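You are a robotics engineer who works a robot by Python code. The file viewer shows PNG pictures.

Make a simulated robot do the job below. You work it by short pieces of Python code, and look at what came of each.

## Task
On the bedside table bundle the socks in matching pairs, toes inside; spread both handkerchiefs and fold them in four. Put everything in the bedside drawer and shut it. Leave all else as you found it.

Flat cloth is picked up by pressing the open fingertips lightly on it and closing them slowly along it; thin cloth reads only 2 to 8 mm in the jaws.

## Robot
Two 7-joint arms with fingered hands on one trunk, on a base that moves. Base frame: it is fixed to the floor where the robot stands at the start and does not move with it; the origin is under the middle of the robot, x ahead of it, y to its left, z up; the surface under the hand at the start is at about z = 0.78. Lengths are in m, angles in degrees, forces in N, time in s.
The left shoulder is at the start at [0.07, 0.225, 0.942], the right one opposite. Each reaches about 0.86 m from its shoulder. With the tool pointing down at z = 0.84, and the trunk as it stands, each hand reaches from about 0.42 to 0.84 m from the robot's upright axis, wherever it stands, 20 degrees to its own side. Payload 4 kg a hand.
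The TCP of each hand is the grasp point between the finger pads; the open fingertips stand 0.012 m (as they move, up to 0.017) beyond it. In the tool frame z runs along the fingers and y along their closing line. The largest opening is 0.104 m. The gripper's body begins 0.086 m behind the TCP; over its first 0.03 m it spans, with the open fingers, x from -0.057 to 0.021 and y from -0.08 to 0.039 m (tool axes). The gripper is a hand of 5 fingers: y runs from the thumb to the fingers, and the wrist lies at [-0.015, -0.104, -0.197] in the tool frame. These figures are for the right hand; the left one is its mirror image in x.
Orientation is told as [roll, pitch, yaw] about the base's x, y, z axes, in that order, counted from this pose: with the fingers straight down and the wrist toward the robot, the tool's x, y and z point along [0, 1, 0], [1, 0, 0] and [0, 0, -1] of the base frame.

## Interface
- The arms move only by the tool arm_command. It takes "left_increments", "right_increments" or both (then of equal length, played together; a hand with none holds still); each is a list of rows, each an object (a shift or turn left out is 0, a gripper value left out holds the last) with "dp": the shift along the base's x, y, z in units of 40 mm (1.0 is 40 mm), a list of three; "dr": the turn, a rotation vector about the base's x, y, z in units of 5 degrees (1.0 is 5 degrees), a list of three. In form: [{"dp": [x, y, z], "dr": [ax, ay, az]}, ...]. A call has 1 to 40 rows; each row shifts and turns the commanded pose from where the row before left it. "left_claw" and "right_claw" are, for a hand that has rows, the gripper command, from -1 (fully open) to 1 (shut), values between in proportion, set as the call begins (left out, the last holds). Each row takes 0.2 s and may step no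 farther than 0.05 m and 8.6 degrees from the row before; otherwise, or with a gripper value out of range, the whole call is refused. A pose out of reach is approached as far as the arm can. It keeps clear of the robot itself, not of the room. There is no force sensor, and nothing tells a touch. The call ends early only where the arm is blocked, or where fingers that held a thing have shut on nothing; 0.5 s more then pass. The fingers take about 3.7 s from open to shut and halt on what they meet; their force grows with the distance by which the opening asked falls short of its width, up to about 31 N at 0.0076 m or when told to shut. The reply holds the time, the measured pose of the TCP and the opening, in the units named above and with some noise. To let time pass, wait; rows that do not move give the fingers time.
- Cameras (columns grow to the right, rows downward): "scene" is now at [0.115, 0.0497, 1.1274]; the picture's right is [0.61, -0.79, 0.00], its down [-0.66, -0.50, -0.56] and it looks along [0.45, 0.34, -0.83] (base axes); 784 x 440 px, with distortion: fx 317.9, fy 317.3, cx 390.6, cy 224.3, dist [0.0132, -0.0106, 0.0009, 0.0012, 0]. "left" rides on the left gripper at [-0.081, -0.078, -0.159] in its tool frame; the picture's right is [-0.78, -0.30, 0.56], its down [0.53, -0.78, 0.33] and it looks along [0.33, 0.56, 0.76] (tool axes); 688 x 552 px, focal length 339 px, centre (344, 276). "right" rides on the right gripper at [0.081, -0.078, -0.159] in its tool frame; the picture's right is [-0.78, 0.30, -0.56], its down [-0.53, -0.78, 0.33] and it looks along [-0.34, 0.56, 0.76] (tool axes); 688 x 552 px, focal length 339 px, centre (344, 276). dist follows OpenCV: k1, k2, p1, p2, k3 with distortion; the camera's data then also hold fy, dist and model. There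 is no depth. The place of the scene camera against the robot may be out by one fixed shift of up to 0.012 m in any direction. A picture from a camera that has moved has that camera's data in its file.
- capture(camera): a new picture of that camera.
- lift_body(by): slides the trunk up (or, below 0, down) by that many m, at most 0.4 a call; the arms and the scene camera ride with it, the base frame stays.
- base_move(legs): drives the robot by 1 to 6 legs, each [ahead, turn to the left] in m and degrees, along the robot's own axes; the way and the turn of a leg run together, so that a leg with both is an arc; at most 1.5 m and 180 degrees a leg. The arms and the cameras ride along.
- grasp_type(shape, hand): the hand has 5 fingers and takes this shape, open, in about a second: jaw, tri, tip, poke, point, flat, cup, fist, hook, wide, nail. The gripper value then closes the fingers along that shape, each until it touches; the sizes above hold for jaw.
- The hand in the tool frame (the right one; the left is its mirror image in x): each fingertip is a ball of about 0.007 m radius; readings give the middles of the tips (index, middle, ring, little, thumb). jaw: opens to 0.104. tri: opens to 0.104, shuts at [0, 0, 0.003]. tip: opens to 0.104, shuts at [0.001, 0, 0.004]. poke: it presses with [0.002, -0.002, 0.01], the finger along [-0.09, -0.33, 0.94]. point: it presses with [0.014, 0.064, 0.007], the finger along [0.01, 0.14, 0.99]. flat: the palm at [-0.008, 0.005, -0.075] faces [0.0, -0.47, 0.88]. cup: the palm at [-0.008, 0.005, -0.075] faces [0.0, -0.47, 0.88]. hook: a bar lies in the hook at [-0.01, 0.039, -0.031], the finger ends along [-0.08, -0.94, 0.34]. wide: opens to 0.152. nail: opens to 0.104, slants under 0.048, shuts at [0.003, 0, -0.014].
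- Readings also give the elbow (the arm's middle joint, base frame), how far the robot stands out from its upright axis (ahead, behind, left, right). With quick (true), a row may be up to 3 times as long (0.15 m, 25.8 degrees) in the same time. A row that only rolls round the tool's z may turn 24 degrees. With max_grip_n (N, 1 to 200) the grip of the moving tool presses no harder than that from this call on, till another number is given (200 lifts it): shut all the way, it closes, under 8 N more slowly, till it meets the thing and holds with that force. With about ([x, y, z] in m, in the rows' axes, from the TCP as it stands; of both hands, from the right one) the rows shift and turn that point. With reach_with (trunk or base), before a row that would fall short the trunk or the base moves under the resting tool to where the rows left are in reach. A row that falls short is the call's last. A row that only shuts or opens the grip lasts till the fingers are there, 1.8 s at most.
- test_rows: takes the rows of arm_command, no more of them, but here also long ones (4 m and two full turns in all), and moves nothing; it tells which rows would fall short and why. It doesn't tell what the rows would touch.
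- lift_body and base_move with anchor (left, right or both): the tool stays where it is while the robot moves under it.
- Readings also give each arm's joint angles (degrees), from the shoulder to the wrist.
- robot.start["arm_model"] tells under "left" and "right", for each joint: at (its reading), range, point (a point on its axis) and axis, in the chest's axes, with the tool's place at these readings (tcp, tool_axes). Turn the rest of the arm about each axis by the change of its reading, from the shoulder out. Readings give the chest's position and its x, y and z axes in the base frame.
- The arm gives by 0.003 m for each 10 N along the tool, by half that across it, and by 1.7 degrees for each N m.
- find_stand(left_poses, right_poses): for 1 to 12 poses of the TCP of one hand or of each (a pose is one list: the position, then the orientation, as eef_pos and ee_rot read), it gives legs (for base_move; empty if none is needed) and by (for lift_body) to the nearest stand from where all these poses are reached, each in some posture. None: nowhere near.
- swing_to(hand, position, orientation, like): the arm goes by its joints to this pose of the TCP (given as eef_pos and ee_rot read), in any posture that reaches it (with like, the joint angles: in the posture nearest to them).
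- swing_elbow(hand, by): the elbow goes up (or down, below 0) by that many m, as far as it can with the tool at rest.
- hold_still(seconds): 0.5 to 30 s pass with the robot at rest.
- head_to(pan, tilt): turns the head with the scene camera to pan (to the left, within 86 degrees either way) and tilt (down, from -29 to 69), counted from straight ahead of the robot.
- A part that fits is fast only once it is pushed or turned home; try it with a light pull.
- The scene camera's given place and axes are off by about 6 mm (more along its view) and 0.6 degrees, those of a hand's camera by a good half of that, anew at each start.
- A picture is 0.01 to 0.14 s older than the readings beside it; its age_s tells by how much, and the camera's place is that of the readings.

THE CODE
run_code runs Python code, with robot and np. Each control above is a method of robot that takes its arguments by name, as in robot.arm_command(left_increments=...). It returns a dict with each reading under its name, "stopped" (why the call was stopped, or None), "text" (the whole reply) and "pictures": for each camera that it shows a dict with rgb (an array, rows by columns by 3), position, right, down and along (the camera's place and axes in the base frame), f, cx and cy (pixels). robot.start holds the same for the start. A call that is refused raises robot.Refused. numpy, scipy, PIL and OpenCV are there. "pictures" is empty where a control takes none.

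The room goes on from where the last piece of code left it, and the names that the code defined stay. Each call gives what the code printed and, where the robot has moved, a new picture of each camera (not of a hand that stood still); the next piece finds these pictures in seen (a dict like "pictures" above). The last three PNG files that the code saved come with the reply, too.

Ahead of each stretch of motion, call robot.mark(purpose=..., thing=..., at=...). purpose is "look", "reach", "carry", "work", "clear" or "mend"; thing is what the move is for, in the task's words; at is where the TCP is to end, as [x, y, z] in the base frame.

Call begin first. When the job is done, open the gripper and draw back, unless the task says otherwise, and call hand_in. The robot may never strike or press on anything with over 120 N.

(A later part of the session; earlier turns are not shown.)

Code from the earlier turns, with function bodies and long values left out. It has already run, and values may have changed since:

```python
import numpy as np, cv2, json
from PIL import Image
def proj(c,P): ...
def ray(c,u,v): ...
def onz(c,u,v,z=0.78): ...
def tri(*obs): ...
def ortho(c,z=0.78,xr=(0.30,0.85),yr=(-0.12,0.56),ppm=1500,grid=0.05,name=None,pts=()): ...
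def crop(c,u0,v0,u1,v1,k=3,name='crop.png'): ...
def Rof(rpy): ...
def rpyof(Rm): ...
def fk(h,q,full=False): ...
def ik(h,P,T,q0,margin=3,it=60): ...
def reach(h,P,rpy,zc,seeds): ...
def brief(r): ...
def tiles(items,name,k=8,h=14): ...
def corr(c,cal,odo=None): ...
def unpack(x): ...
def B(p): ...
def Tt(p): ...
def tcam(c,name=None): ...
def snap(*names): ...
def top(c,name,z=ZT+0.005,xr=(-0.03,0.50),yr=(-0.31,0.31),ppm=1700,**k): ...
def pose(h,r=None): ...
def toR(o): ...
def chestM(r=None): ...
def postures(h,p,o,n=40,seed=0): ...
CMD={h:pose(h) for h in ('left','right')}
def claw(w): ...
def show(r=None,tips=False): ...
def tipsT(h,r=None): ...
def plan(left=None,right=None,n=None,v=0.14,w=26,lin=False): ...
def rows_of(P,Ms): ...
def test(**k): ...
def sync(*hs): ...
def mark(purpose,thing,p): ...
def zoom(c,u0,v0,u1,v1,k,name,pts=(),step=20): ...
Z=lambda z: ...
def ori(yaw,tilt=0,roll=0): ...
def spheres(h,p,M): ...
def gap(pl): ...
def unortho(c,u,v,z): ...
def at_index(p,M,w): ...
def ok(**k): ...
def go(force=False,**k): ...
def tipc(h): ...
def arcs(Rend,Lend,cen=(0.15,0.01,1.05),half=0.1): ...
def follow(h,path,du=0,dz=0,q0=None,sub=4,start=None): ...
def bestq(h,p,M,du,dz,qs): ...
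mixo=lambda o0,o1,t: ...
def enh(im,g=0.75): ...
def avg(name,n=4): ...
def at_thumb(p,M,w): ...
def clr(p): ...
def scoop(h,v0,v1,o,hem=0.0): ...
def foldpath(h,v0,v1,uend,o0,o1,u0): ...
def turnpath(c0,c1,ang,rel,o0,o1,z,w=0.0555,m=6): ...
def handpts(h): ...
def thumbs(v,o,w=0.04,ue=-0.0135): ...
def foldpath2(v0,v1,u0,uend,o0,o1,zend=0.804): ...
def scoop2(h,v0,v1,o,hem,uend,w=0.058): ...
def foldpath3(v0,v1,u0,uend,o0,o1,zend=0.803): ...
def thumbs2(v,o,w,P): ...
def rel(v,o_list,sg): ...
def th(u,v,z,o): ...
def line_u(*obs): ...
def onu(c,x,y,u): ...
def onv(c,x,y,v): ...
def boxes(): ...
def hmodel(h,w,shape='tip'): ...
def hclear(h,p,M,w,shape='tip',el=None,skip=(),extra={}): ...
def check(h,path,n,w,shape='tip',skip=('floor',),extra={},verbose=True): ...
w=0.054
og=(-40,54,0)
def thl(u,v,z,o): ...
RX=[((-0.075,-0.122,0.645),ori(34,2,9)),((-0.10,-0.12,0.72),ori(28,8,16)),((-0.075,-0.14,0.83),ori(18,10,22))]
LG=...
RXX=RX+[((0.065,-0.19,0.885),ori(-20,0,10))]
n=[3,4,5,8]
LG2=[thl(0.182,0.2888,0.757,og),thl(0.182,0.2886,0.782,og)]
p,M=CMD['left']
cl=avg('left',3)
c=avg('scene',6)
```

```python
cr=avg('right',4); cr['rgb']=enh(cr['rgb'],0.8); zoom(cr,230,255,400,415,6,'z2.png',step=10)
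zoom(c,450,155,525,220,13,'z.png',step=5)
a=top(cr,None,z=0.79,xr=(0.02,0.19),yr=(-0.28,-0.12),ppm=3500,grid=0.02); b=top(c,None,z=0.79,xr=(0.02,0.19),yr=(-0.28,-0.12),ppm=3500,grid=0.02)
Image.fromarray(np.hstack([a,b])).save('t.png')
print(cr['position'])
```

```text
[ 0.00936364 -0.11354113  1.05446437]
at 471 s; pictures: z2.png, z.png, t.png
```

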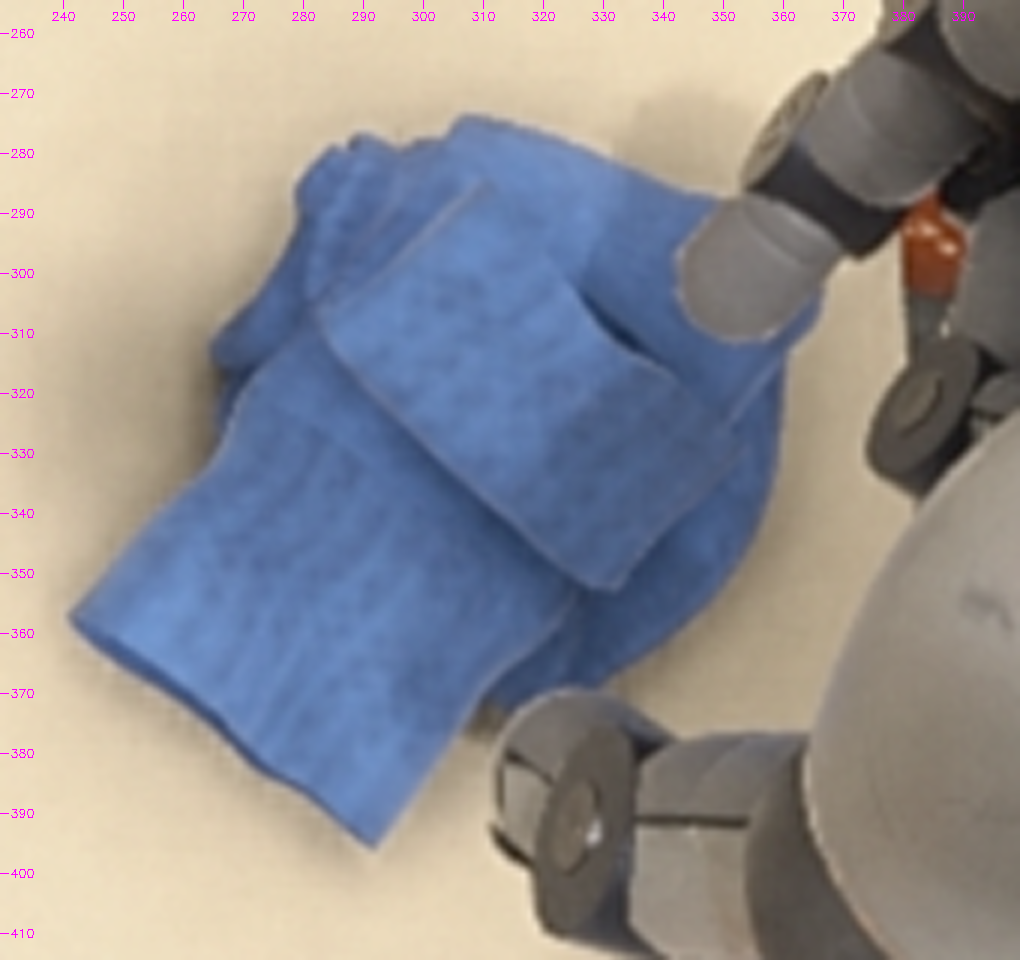

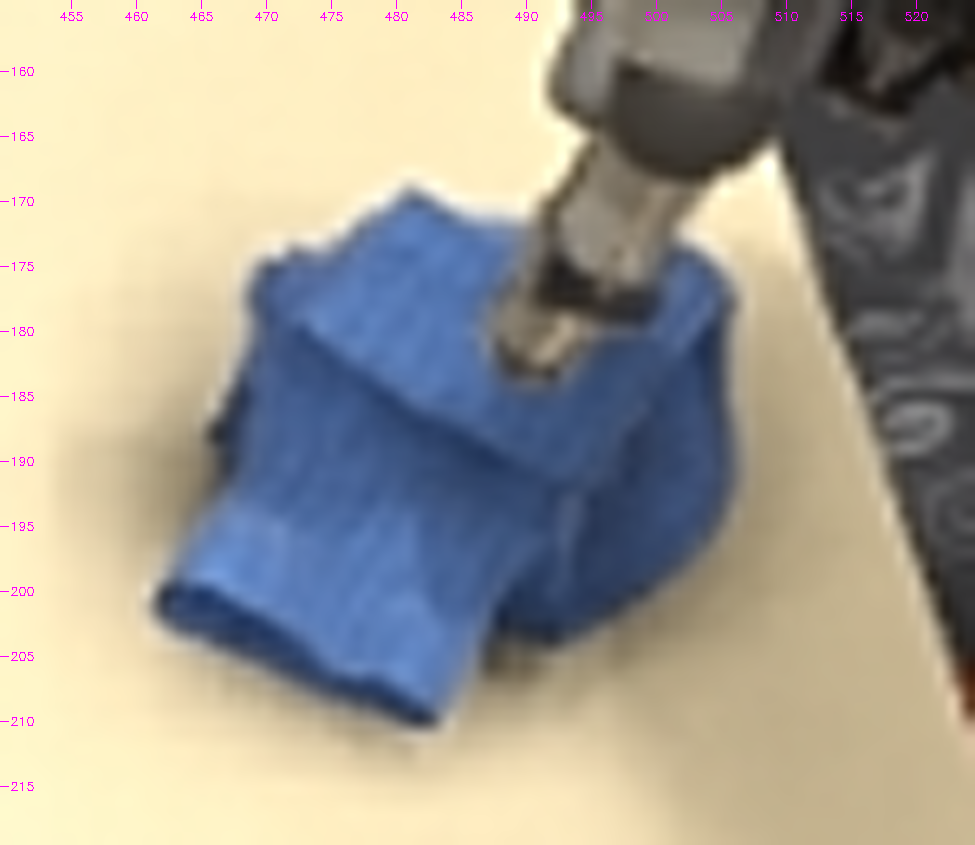

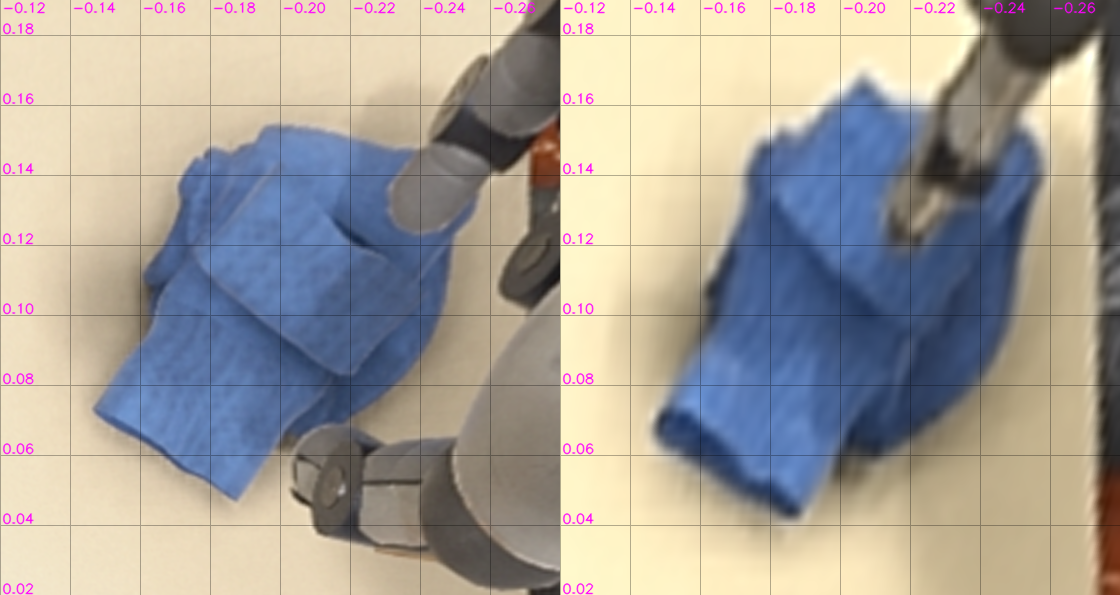

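```python
LC=[((0.196,0.272,0.85),ori(-40,48,0)),((0.212,0.235,0.93),ori(-40,38,-2)),((0.17,0.165,0.985),ori(-40,30,-4)),((0.01,0.10,0.98),ori(-42,24,-5)),((-0.088,0.02,0.885),ori(-44,22,-5)),((-0.085,-0.002,0.775),ori(-45,22,-5))]
nL=[3,4,4,6,6,5]
print(check('left',LC,nL,0.0,verbose=True)); print(ok(left=LC,n=nL))
d=ori(*og).T@[0.707,-0.707,0]; print('diag dir',np.degrees(np.arctan2(d[0],d[2])))
```

```text
0 [0.189 0.282 0.809] (0.014, 'ttip', 'slab') 1 [33, 25, -1, 55, 110, -53, -89] [-0.27, 0.36, 0.86]
1 [0.193 0.277 0.829] (0.033, 'ttip', 'slab') 1 [34, 27, -4, 59, 107, -50, -82] [-0.27, 0.37, 0.87]
2 [0.196 0.272 0.85 ] (0.054, 'ttip', 'slab') 1 [36, 29, -8, 63, 104, -48, -74] [-0.27, 0.38, 0.88]
3 [0.2   0.265 0.87 ] (0.074, 'ttip', 'slab') 1 [38, 31, -11, 65, 100, -47, -67] [-0.26, 0.39, 0.89]
4 [0.206 0.257 0.891] (0.096, 'ttip', 'slab') 1 [42, 32, -15, 66, 96, -47, -59] [-0.25, 0.39, 0.9]
5 [0.21  0.247 0.912] (0.116, 'ttip', 'slab') 1 [46, 33, -18, 67, 93, -48, -52] [-0.24, 0.4, 0.92]
6 [0.212 0.235 0.93 ] (0.135, 'ttip', 'slab') 1 [50, 33, -21, 68, 89, -50, -46] [-0.23, 0.4, 0.93]
7 [0.208 0.22  0.948] (0.153, 'ttip', 'slab') 1 [52, 34, -24, 70, 86, -51, -39] [-0.22, 0.4, 0.94]
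8 [0.198 0.201 0.966] (0.171, 'ttip', 'slab') 1 [54, 34, -27, 74, 82, -52, -30] [-0.22, 0.4, 0.95]
9 [0.185 0.181 0.979] (0.185, 'ttip', 'slab') 1 [56, 35, -29, 79, 78, -54, -23] [-0.21, 0.4, 0.96]
10 [0.17  0.165 0.985] (0.19, 'ttip', 'slab') 1 [56, 35, -30, 83, 76, -56, -17] [-0.21, 0.4, 0.96]
11 [0.151 0.152 0.985] (0.19, 'ttip', 'slab') 1 [55, 36, -31, 88, 73, -57, -12] [-0.22, 0.41, 0.96]
12 [0.125 0.141 0.984] (0.19, 'ttip', 'slab') 1 [53, 38, -32, 95, 71, -58, -7] [-0.23, 0.42, 0.95]
13 [0.094 0.131 0.984] (0.189, 'ttip', 'slab') 1 [51, 40, -32, 102, 70, -60, -1] [-0.24, 0.43, 0.95]
14 [0.063 0.121 0.983] (0.189, 'ttip', 'slab') 1 [49, 42, -32, 109, 68, -61, 4] [-0.25, 0.43, 0.95]
15 [0.034 0.111 0.981] (0.187, 'ttip', 'slab') 1 [48, 43, -31, 115, 66, -62, 9] [-0.26, 0.44, 0.95]
16 [0.01 0.1  0.98] (0.186, 'ttip', 'slab') 1 [47, 44, -32, 120, 64, -64, 13] [-0.26, 0.44, 0.95]
17 [-0.011  0.087  0.974] (0.181, 'ttip', 'slab') 1 [46, 44, -33, 124, 61, -65, 17] [-0.26, 0.44, 0.94]
18 [-0.033  0.072  0.962] (0.172, 'ttip', 'slab') 1 [44, 43, -34, 128, 57, -66, 21] [-0.27, 0.44, 0.93]
19 [-0.054  0.056  0.945] (0.161, 'ttip', 'slab') 1 [41, 42, -36, 132, 53, -66, 24] [-0.27, 0.43, 0.92]
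20 [-0.072  0.041  0.925] (0.149, 'ttip', 'slab') 1 [38, 40, -39, 134, 47, -66, 26] [-0.28, 0.43, 0.91]
21 [-0.084  0.029  0.905] (0.137, 'itip', 'slab') 1 [35, 39, -41, 135, 42, -66, 27] [-0.29, 0.42, 0.89]
22 [-0.088  0.02   0.885] (0.123, 'itip', 'slab') 1 [33, 38, -43, 135, 38, -64, 27] [-0.3, 0.41, 0.88]
23 [-0.088  0.014  0.862] (0.105, 'itip', 'slab') 1 [30, 37, -45, 133, 35, -61, 25] [-0.3, 0.41, 0.87]
24 [-0.087  0.008  0.833] (0.086, 'itip', 'slab') 1 [27, 37, -47, 130, 32, -57, 24] [-0.32, 0.41, 0.86]
25 [-0.086  0.003  0.805] (0.073, 'itip', 'slab') 1 [24, 36, -49, 127, 29, -53, 22] [-0.33, 0.4, 0.85]
26 [-0.085 -0.001  0.783] (0.064, 'rpip', 'slab') 1 [22, 35, -50, 125, 28, -49, 21] [-0.34, 0.4, 0.85]
27 [-0.085 -0.002  0.775] (0.057, 'lpip', 'slab') 1 [22, 35, -50, 124, 27, -48, 21] [-0.34, 0.4, 0.85]
((0.014, 'ttip', 'slab'), True)
(True, 'every row is in reach', np.float64(0.119))
diag dir -6.172090857644181
at 471 s; pictures: scene
```

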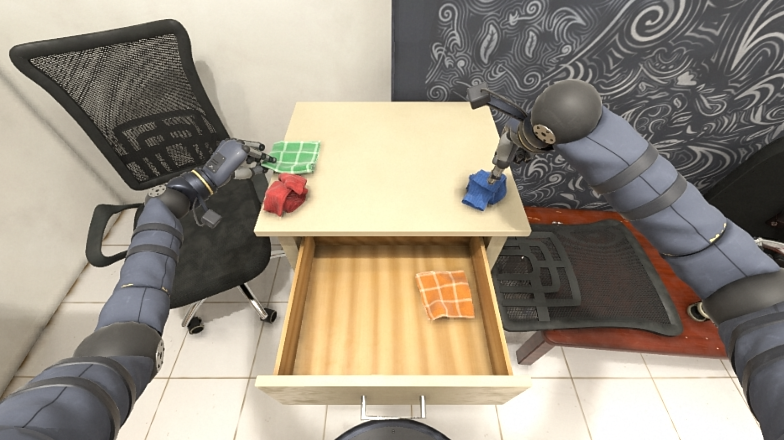

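```python
mark('carry','green handkerchief',(-0.185,0.10,0.63))
ST=robot.grasp_type(shape='jaw',hand='right'); show(tips=True)
ob=(-27,0,5); Mb=ori(*ob); pb=np.array([0.1125,-0.195,0.797])
LC=[((0.196,0.272,0.85),ori(-40,48,0)),((0.212,0.235,0.93),ori(-40,38,0)),((0.17,0.165,0.985),ori(-40,30,0)),((0.01,0.105,0.98),ori(-43,24,0)),((-0.088,0.025,0.885),ori(-46,22,0)),((-0.085,-0.002,0.778),ori(-47,22,0))]
RB=[((0.085,-0.192,0.88),ori(-23,0,8)),((0.108,-0.194,0.86),ori(-26,0,6)),(pb+[0,0,0.04],Mb),(pb+[0,0,0.018],Mb),(pb+[0,0,0.004],Mb),(pb,Mb)]
print(ok(left=LC,right=RB,n=nL))
go(left=LC,right=RB,n=nL,rw=0.094,grip=9,tips=True)
cl=avg('left',3); zoom(cl,220,260,480,520,4,'z2.png',step=20)
c=avg('scene',6); zoom(c,320,220,460,340,8,'z.png',step=10)
```

```text
t=472.1 stopped=None chest z=1.1006
 left: p=[0.1878, 0.2833, 0.7971] rpy=[0.1, -53.9, -40.1] err_mm=[0.3, -0.6, -0.0] 0.1deg w=0.0 q=[33, 24, 0, 52, 112, -54, -93] el=[-0.27, 0.35, 0.86]
    tips [[-0.0022, 0.0036, 0.0049], [0.0075, -0.0029, -0.0541], [0.0255, -0.005, -0.0621], [0.037, -0.0059, -0.0674], [0.0011, -0.0105, 0.0044]] low z [0.7901, 0.8196, 0.8227, 0.8251, 0.779]
 right: p=[0.0649, -0.1898, 0.8848] rpy=[10.1, -0.1, -20.0] err_mm=[-0.1, 0.2, -0.2] 0.1deg w=0.0959 q=[53, 37, -45, 108, -147, 94, -112] el=[-0.23, -0.42, 0.95]
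    tips [[0.0056, 0.0541, 0.0038], [-0.0101, 0.0535, 0.0041], [-0.0281, 0.0511, 0.0027], [-0.0415, 0.0446, -0.0142], [-0.0004, -0.0571, 0.0024]] low z [0.8751, 0.8721, 0.8703, 0.8846, 0.8753]
(True, 'every row is in reach', np.float64(0.117))
t=478.3 stopped=None chest z=1.1002
 left: p=[-0.085, -0.0026, 0.7779] rpy=[-0.1, -22.0, -46.6] err_mm=[-0.0, -0.6, -0.1] 0.3deg w=0.0 q=[21, 34, -50, 125, 22, -51, 20] el=[-0.34, 0.39, 0.84]
    tips [[-0.0022, 0.0036, 0.0049], [0.0078, -0.0031, -0.0556], [0.0255, -0.005, -0.0621], [0.037, -0.0059, -0.0674], [0.0011, -0.0097, 0.0037]] low z [0.7677, 0.8213, 0.8266, 0.8311, 0.7638]
 right: p=[0.112, -0.195, 0.797] rpy=[5.1, -0.2, -27.0] err_mm=[-0.5, -0.0, 0.0] 0.2deg w=0.0941 q=[56, 33, -60, 91, -152, 85, -104] el=[-0.22, -0.39, 0.95]
    tips [[0.0066, 0.0542, 0.0044], [-0.011, 0.0541, 0.0045], [-0.0273, 0.0545, -0.0002], [-0.0429, 0.0531, -0.0167], [0.0007, -0.0547, 0.0034]] low z [0.7864, 0.7847, 0.788, 0.803, 0.7865]
at 479 s; pictures: scene, right, left, z2.png, z.png
```

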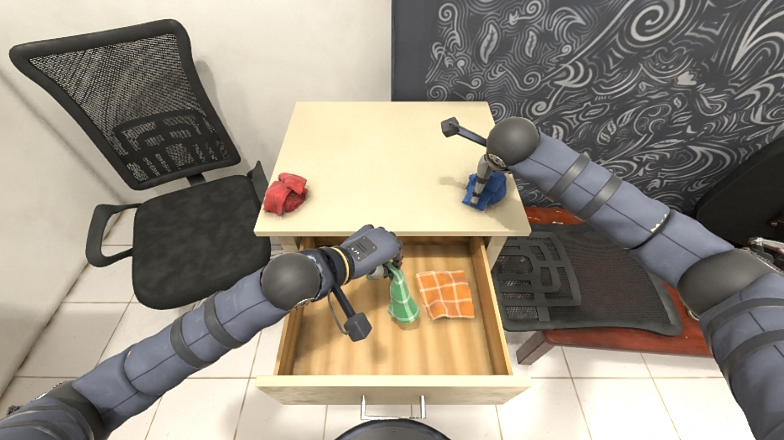

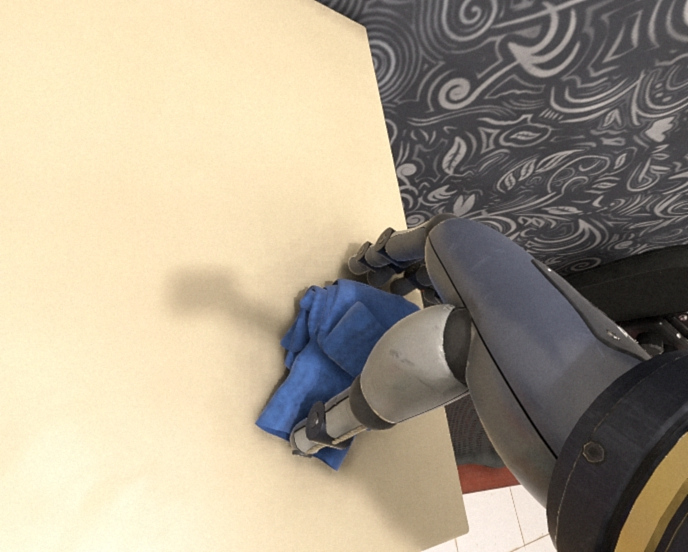

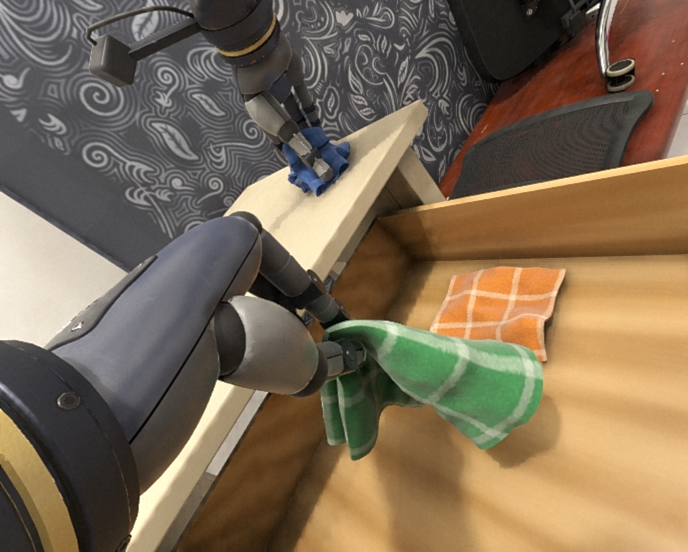

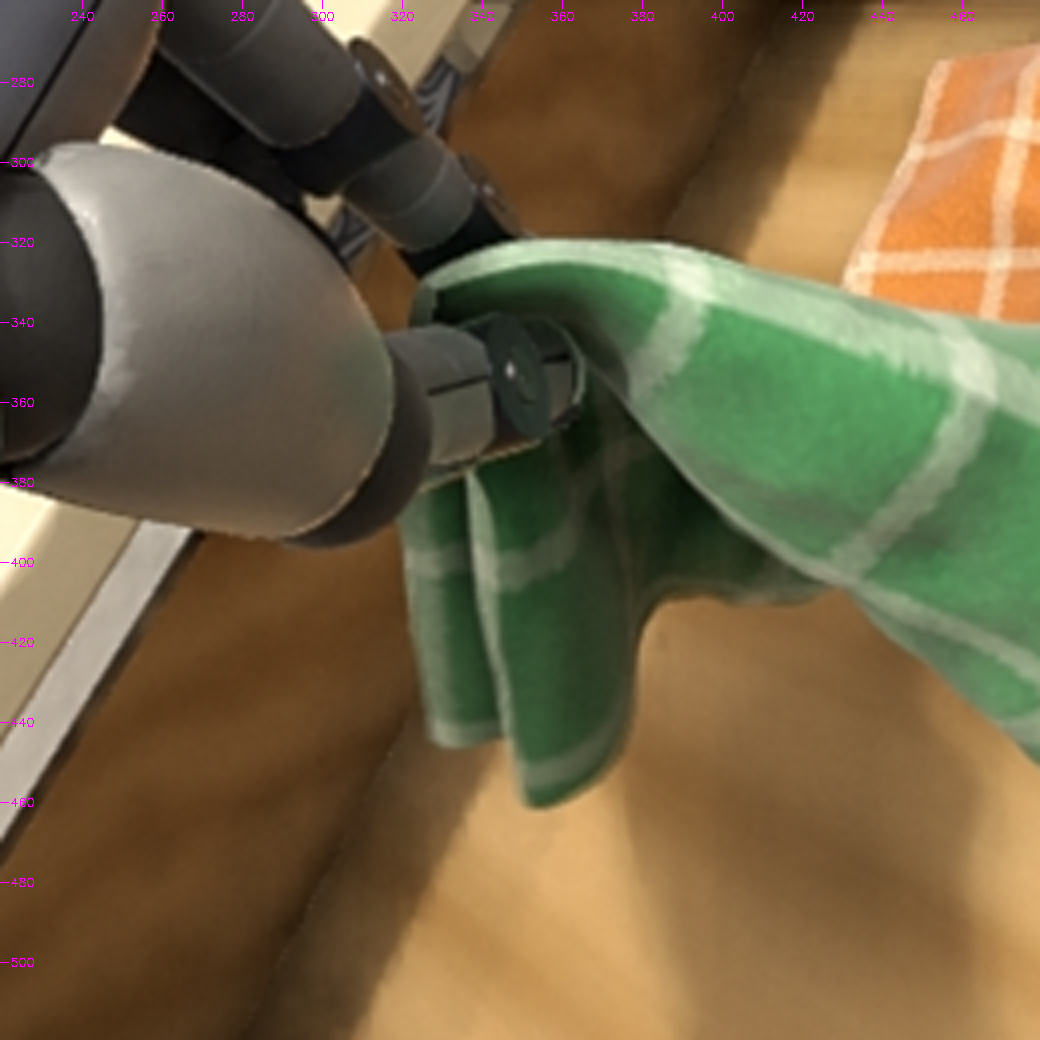

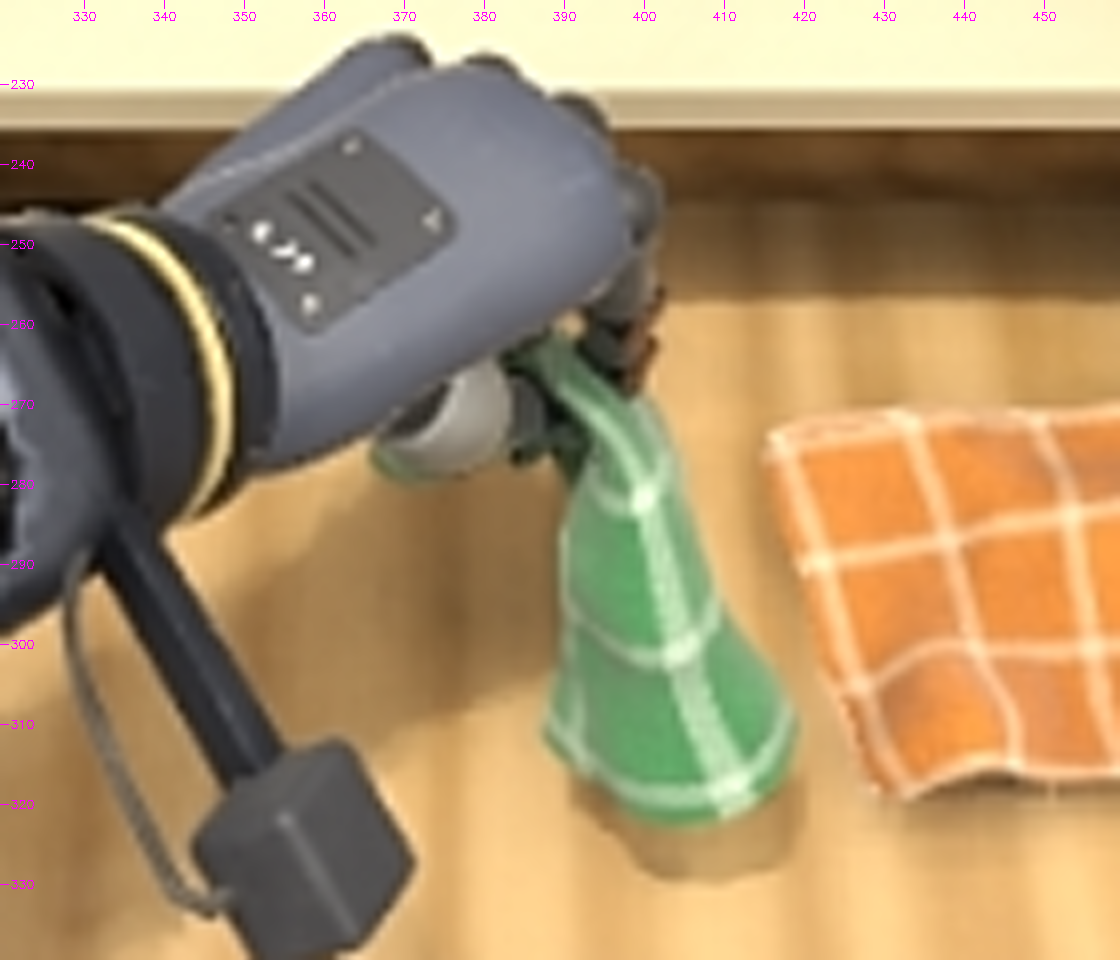

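```python
print(tri((c,411,319),(cl,531,366)),tri((c,388,311),(cl,488,448)),tri((c,367,278),(cl,353,461)))
LD=[((-0.088,0.002,0.757),ori(-47,22,0)),((-0.122,0.040,0.724),ori(-47,18,-2)),((-0.156,0.078,0.678),ori(-46,11,-5)),((-0.180,0.106,0.634),ori(-44,2,-8))]
print(check('left',LD,[3,5,5,5],0.0)); print(ok(left=LD,n=[3,5,5,5]))
```

```text
(array([-0.15993483, -0.03431541,  0.71832649]), [0.0014, 0.0014]) (array([-0.13124496,  0.00770517,  0.68006775]), [0.0013, 0.0013]) (array([-0.07608813,  0.05192906,  0.71783567]), [0.0013, 0.0013])
0 [-0.085 -0.001  0.773] (0.061, 'rpip', 'slab') 1 [21, 34, -51, 125, 22, -50, 20] [-0.34, 0.39, 0.84]
1 [-0.086  0.     0.765] (0.056, 'lpip', 'slab') 1 [20, 34, -51, 124, 21, -49, 19] [-0.35, 0.4, 0.84]
2 [-0.088  0.002  0.757] (0.052, 'lpip', 'slab') 1 [19, 35, -51, 123, 21, -47, 19] [-0.35, 0.4, 0.84]
3 [-0.091  0.006  0.75 ] (0.051, 'lpip', 'slab') 1 [18, 36, -51, 123, 21, -46, 19] [-0.36, 0.4, 0.84]
4 [-0.098  0.013  0.744] (0.053, 'lpip', 'slab') 1 [17, 37, -51, 124, 21, -45, 19] [-0.36, 0.41, 0.84]
5 [-0.106  0.022  0.738] (0.057, 'lpip', 'slab') 1 [16, 39, -51, 124, 22, -45, 19] [-0.37, 0.42, 0.85]
6 [-0.114  0.032  0.731] (0.063, 'lpip', 'slab') 1 [15, 41, -51, 125, 23, -44, 19] [-0.37, 0.43, 0.85]
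7 [-0.122  0.04   0.724] (0.069, 'lpip', 'slab') 1 [14, 43, -51, 125, 24, -43, 19] [-0.38, 0.43, 0.86]
8 [-0.129  0.048  0.716] (0.067, 'fore', 'panel') 1 [13, 44, -51, 125, 24, -42, 19] [-0.38, 0.44, 0.86]
9 [-0.136  0.056  0.707] (0.063, 'cam', 'panel') 1 [12, 45, -51, 125, 25, -42, 19] [-0.39, 0.45, 0.87]
10 [-0.143  0.064  0.697] (0.056, 'cmc', 'panel') 1 [11, 47, -52, 125, 26, -41, 19] [-0.39, 0.45, 0.87]
11 [-0.15   0.071  0.687] (0.049, 'cmc', 'panel') 1 [11, 48, -52, 125, 26, -41, 19] [-0.4, 0.46, 0.87]
12 [-0.156  0.078  0.678] (0.043, 'cmc', 'panel') 1 [10, 49, -52, 124, 27, -41, 18] [-0.4, 0.46, 0.88]
13 [-0.162  0.085  0.668] (0.037, 'p3', 'panel') 1 [10, 49, -53, 123, 28, -41, 18] [-0.4, 0.46, 0.88]
14 [-0.168  0.092  0.656] (0.031, 'p3', 'panel') 1 [10, 50, -53, 122, 30, -41, 18] [-0.4, 0.46, 0.88]
15 [-0.174  0.099  0.645] (0.026, 'p3', 'panel') 1 [10, 50, -54, 121, 31, -42, 18] [-0.4, 0.47, 0.88]
16 [-0.178  0.104  0.637] (0.022, 'p3', 'panel') 1 [10, 50, -54, 120, 32, -42, 18] [-0.4, 0.47, 0.88]
17 [-0.18   0.106  0.634] (0.021, 'p3', 'panel') 1 [10, 50, -55, 120, 32, -43, 18] [-0.4, 0.47, 0.88]
((0.021, 'p3', 'panel'), True)
(True, 'every row is in reach', np.float64(0.138))
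at 479 s; pictures: scene
```

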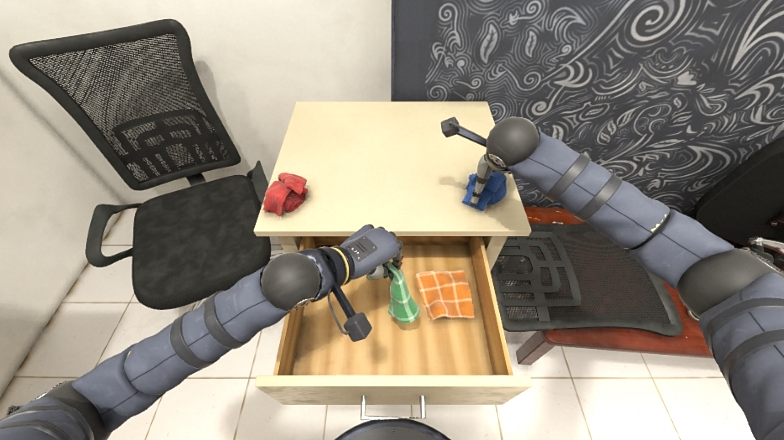

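```python
LD=[((-0.068,-0.007,0.758),ori(-47,22,0)),((-0.100,0.025,0.724),ori(-47,20,0)),((-0.130,0.056,0.678),ori(-47,16,-2))]
LE=[((-0.158,0.084,0.644),ori(-46,10,-5)),((-0.184,0.110,0.632),ori(-44,2,-8))]
print(check('left',LD+LE,[3,5,5,4,4],0.0,verbose=False))
go(left=LD,n=[3,5,5])
cl=avg('left',3); zoom(cl,220,200,560,500,3,'z2.png',step=20)
c=avg('scene',6); zoom(c,310,250,450,370,8,'z.png',step=10)
```

```text
((0.015, 'cam', 'panel'), True)
t=482.3 stopped=None chest z=1.1001
 left: p=[-0.1299, 0.0552, 0.6781] rpy=[-2.0, -16.1, -46.9] err_mm=[0.1, -0.8, 0.1] 0.1deg w=0.0 q=[10, 44, -52, 120, 22, -37, 17] el=[-0.39, 0.44, 0.86]
 right: p=[0.1123, -0.1951, 0.7968] rpy=[5.1, -0.2, -27.0] err_mm=[-0.2, -0.1, -0.2] 0.2deg w=0.0941 q=[56, 33, -60, 91, -152, 85, -105] el=[-0.22, -0.39, 0.95]
at 482 s; pictures: scene, left, z2.png, z.png
```

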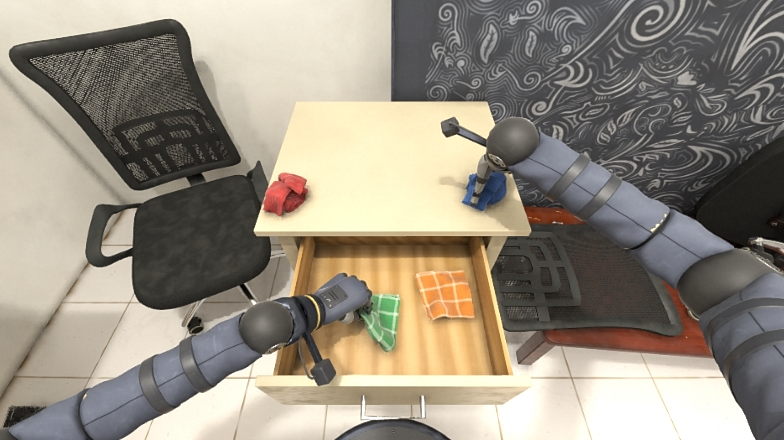

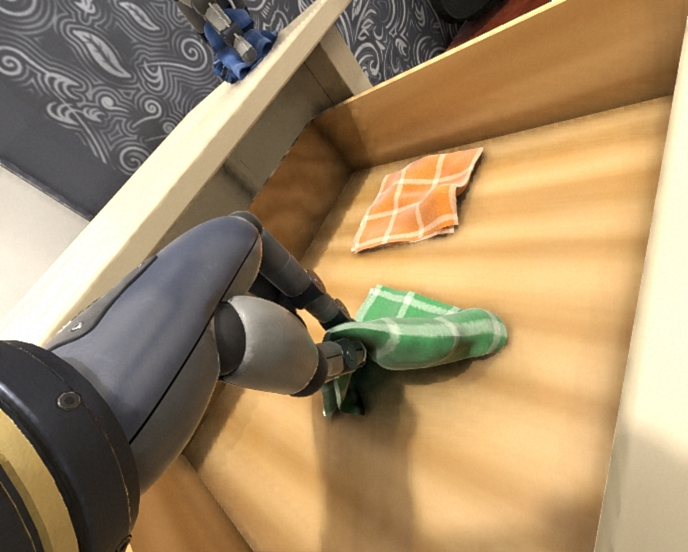

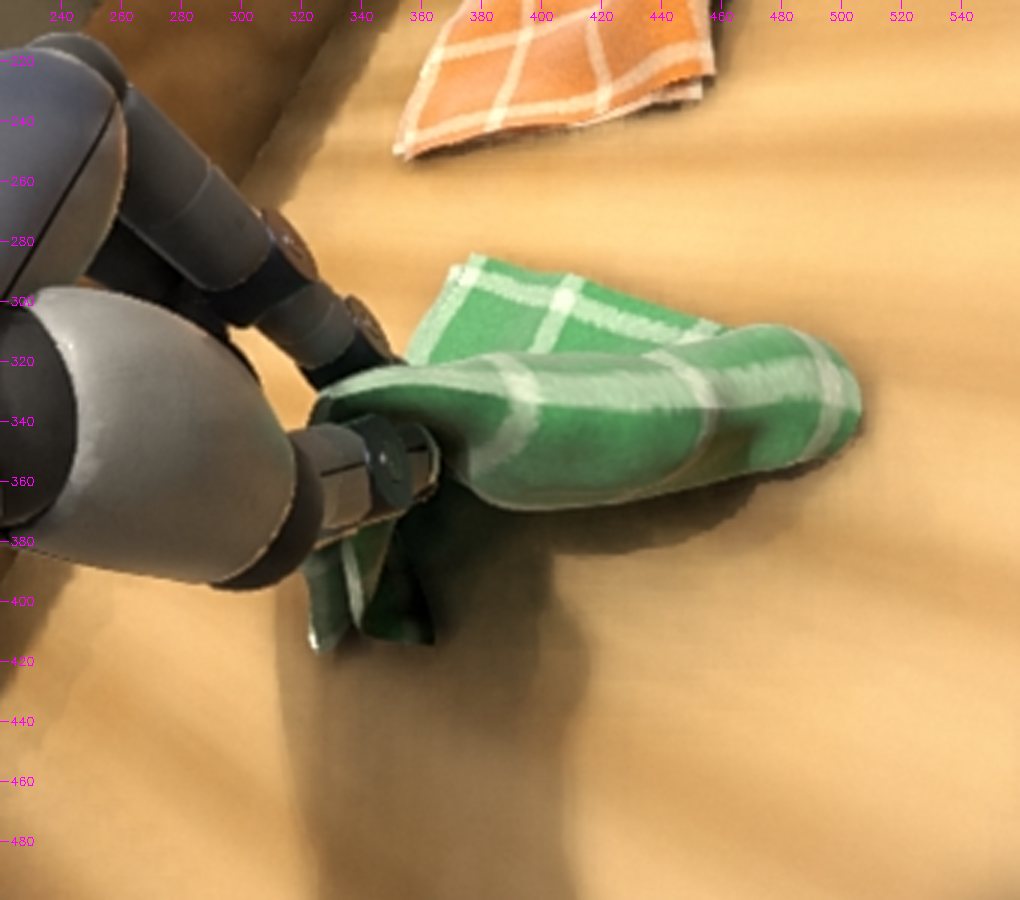

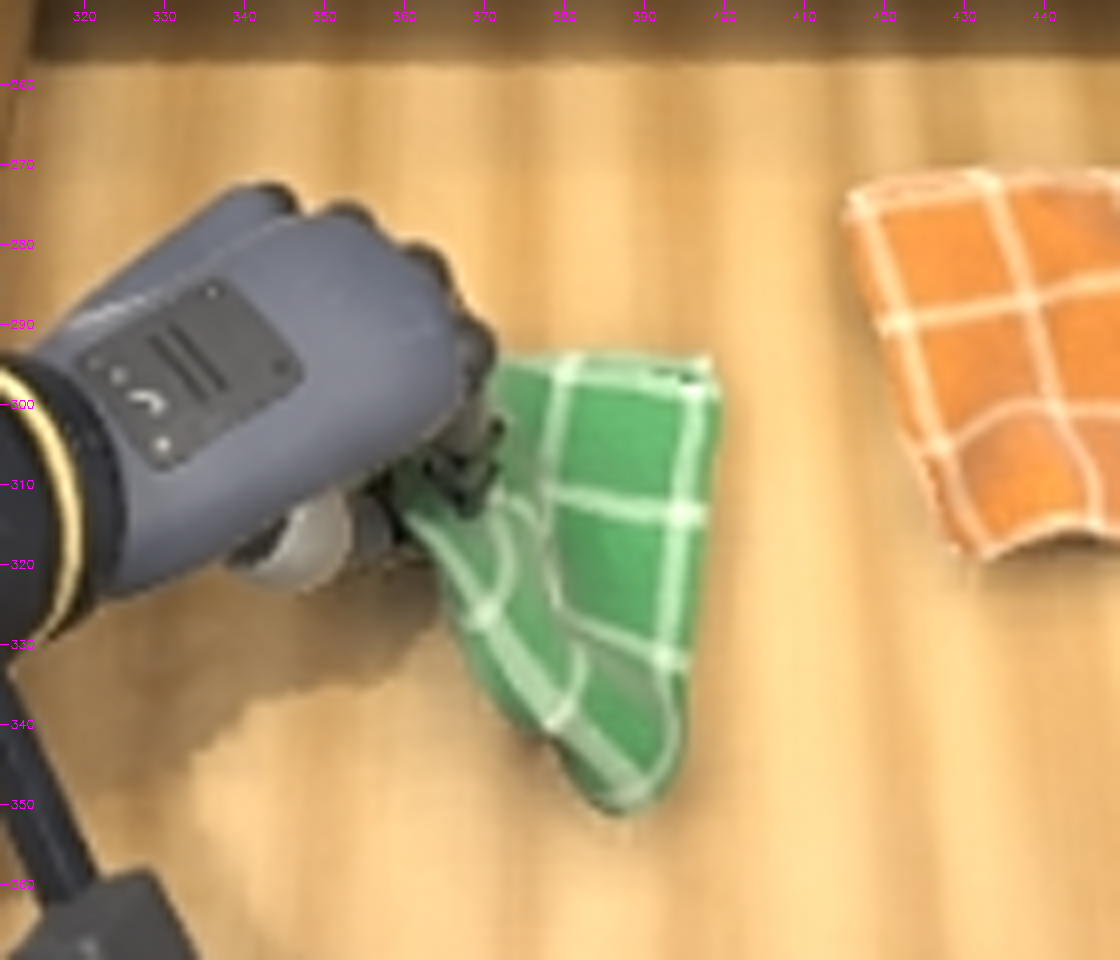

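```python
go(left=LE,n=[4,4],tips=True)
cl=avg('left',3); cl['rgb']=enh(cl['rgb']); zoom(cl,220,160,560,460,3,'z2.png',step=20)
c=avg('scene',6); zoom(c,300,270,440,390,8,'z.png',step=10)
```

```text
t=484.4 stopped=None chest z=1.1005
 left: p=[-0.1843, 0.1094, 0.6319] rpy=[-8.0, -1.8, -43.9] err_mm=[-0.3, -0.6, -0.1] 0.2deg w=0.0 q=[10, 51, -56, 120, 31, -42, 20] el=[-0.4, 0.47, 0.89]
    tips [[-0.0022, 0.0036, 0.0049], [0.0078, -0.0031, -0.0556], [0.0255, -0.005, -0.0621], [0.037, -0.0059, -0.0674], [0.0011, -0.0097, 0.0037]] low z [0.6205, 0.6787, 0.6827, 0.6863, 0.6208]
 right: p=[0.1123, -0.1951, 0.7967] rpy=[5.1, -0.2, -27.0] err_mm=[-0.2, -0.1, -0.3] 0.2deg w=0.0941 q=[56, 33, -60, 91, -152, 85, -104] el=[-0.22, -0.39, 0.95]
    tips [[0.0066, 0.0542, 0.0044], [-0.011, 0.0541, 0.0045], [-0.0273, 0.0545, -0.0002], [-0.0429, 0.0531, -0.0167], [0.0007, -0.0547, 0.0034]] low z [0.7861, 0.7844, 0.7877, 0.8027, 0.7862]
at 484 s; pictures: scene, left, z2.png, z.png
```

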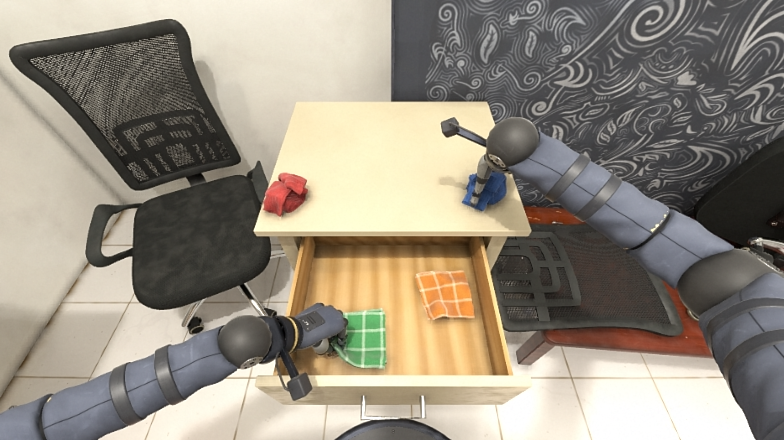

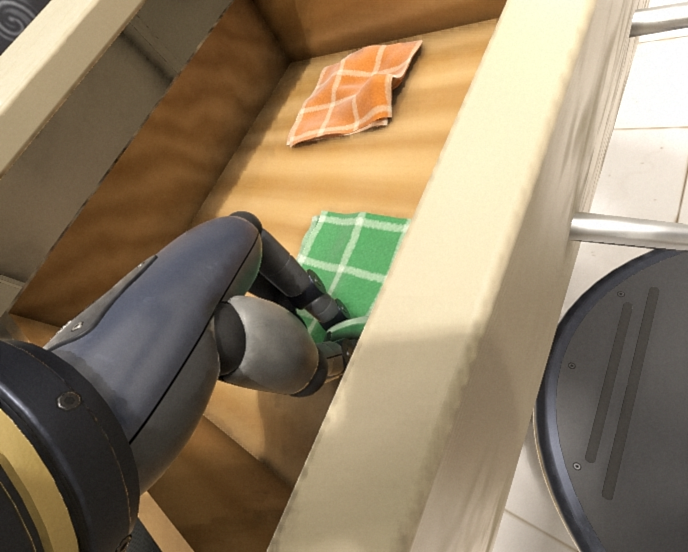

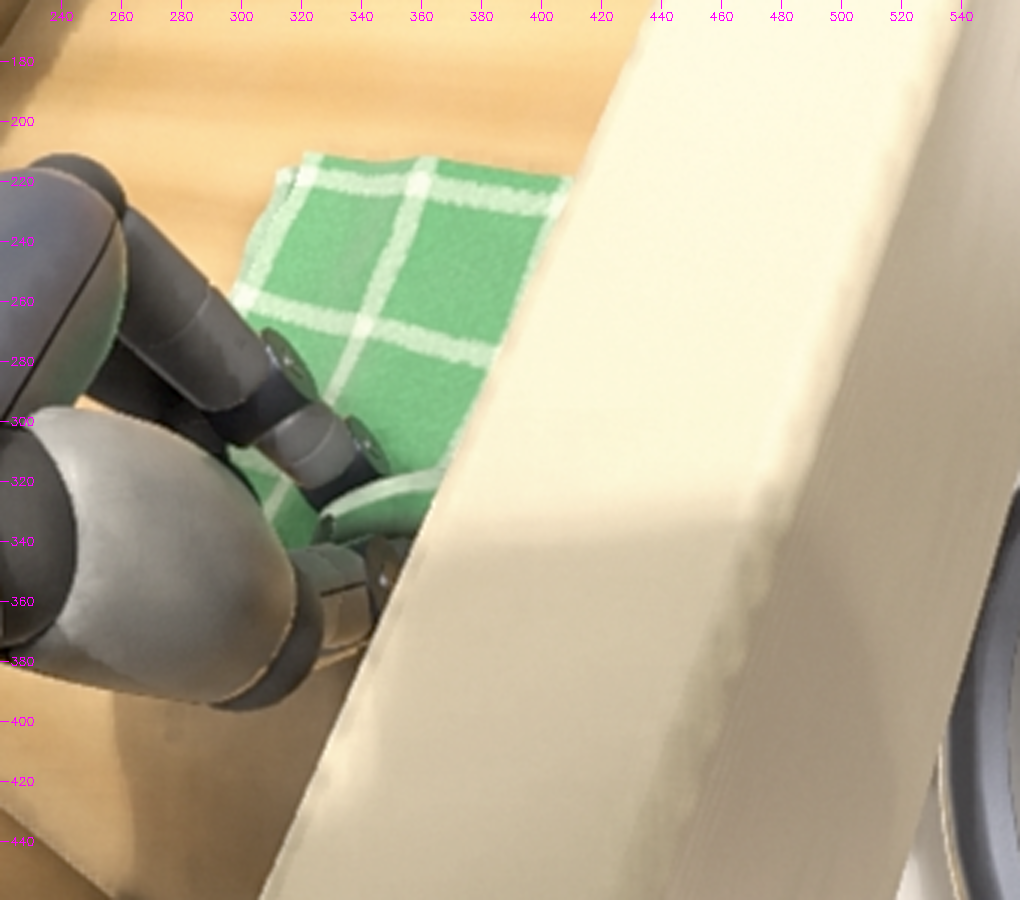

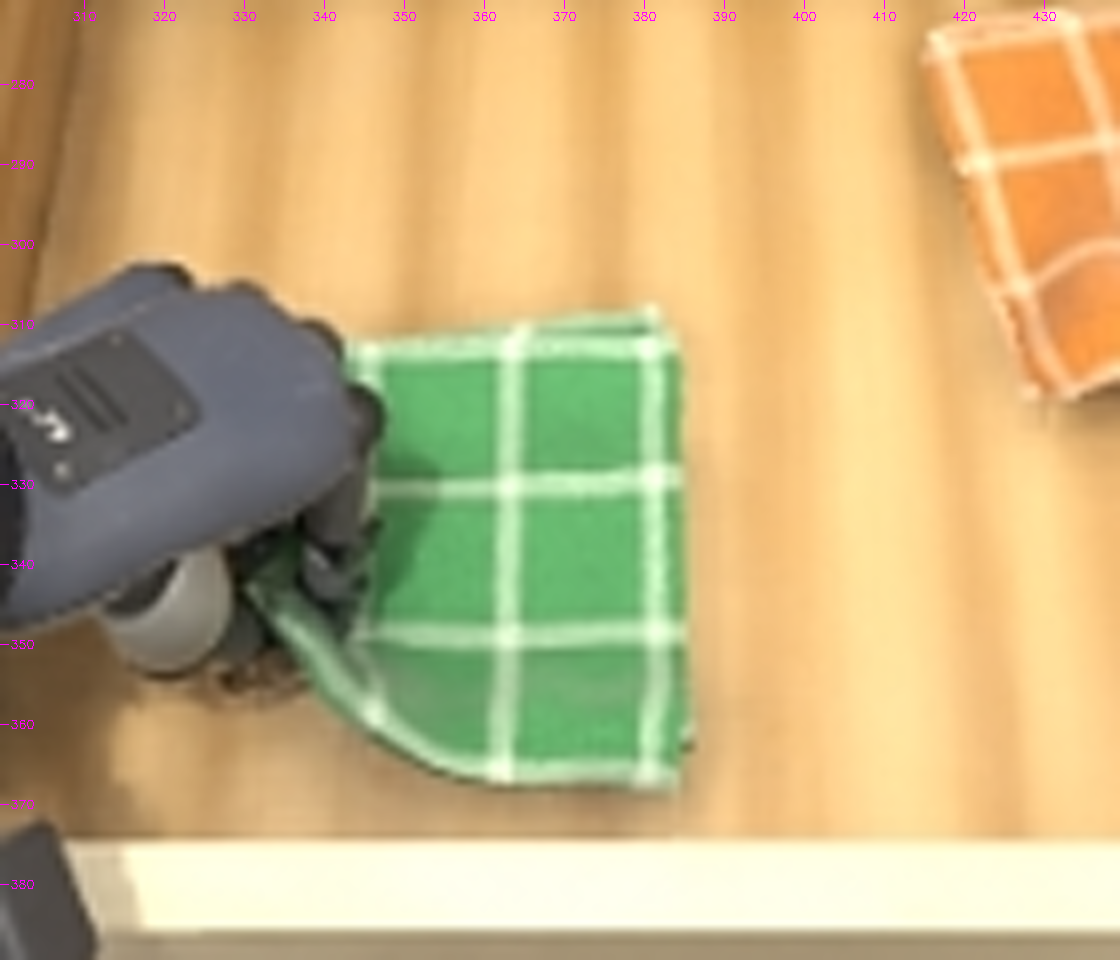

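```python
L8=[((-0.193,0.119,0.632),ori(-44,-11,-8)),((-0.203,0.129,0.635),ori(-44,-19,-8))]
W=np.r_[np.linspace(0.005,0.04,7),[0.04]*4]
print(check('left',L8,[7,4],W,skip=(),verbose=False),check('left',L8,[7,4],W,verbose=False),ok(left=L8,n=[7,4]))
mark('clear','green handkerchief',L8[-1][0])
go(left=L8,n=[7,4],lw=0.04,grip=200,tips=True)
cl=avg('left',3); cl['rgb']=enh(cl['rgb']); zoom(cl,220,160,560,460,3,'z2.png',step=20)
c=avg('scene',6); zoom(c,300,270,440,390,8,'z.png',step=10)
```

```text
((0.009, 'itip', 'floor'), True) ((0.018, 'p3', 'panel'), True) (True, 'every row is in reach', np.float64(0.317))
t=487.1 stopped=None chest z=1.1005
 left: p=[-0.2036, 0.1283, 0.635] rpy=[-8.0, 19.2, -43.8] err_mm=[-0.6, -0.7, 0.0] 0.3deg w=0.0406 q=[20, 46, -59, 119, 41, -69, 21] el=[-0.36, 0.45, 0.88]
    tips [[0.0001, 0.0282, 0.0034], [0.0092, -0.0037, -0.0475], [0.0253, -0.0066, -0.056], [0.0353, -0.0077, -0.0611], [0.0001, -0.0279, 0.0027]] low z [0.6155, 0.6724, 0.6792, 0.683, 0.6346]
 right: p=[0.1123, -0.195, 0.7968] rpy=[5.1, -0.2, -27.0] err_mm=[-0.2, 0.0, -0.2] 0.2deg w=0.0941 q=[56, 33, -60, 91, -152, 85, -104] el=[-0.22, -0.39, 0.95]
    tips [[0.0066, 0.0542, 0.0044], [-0.011, 0.0541, 0.0045], [-0.0273, 0.0545, -0.0002], [-0.0429, 0.0531, -0.0167], [0.0007, -0.0547, 0.0034]] low z [0.7862, 0.7845, 0.7878, 0.8028, 0.7863]
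at 487 s; pictures: scene, left, z2.png, z.png
```

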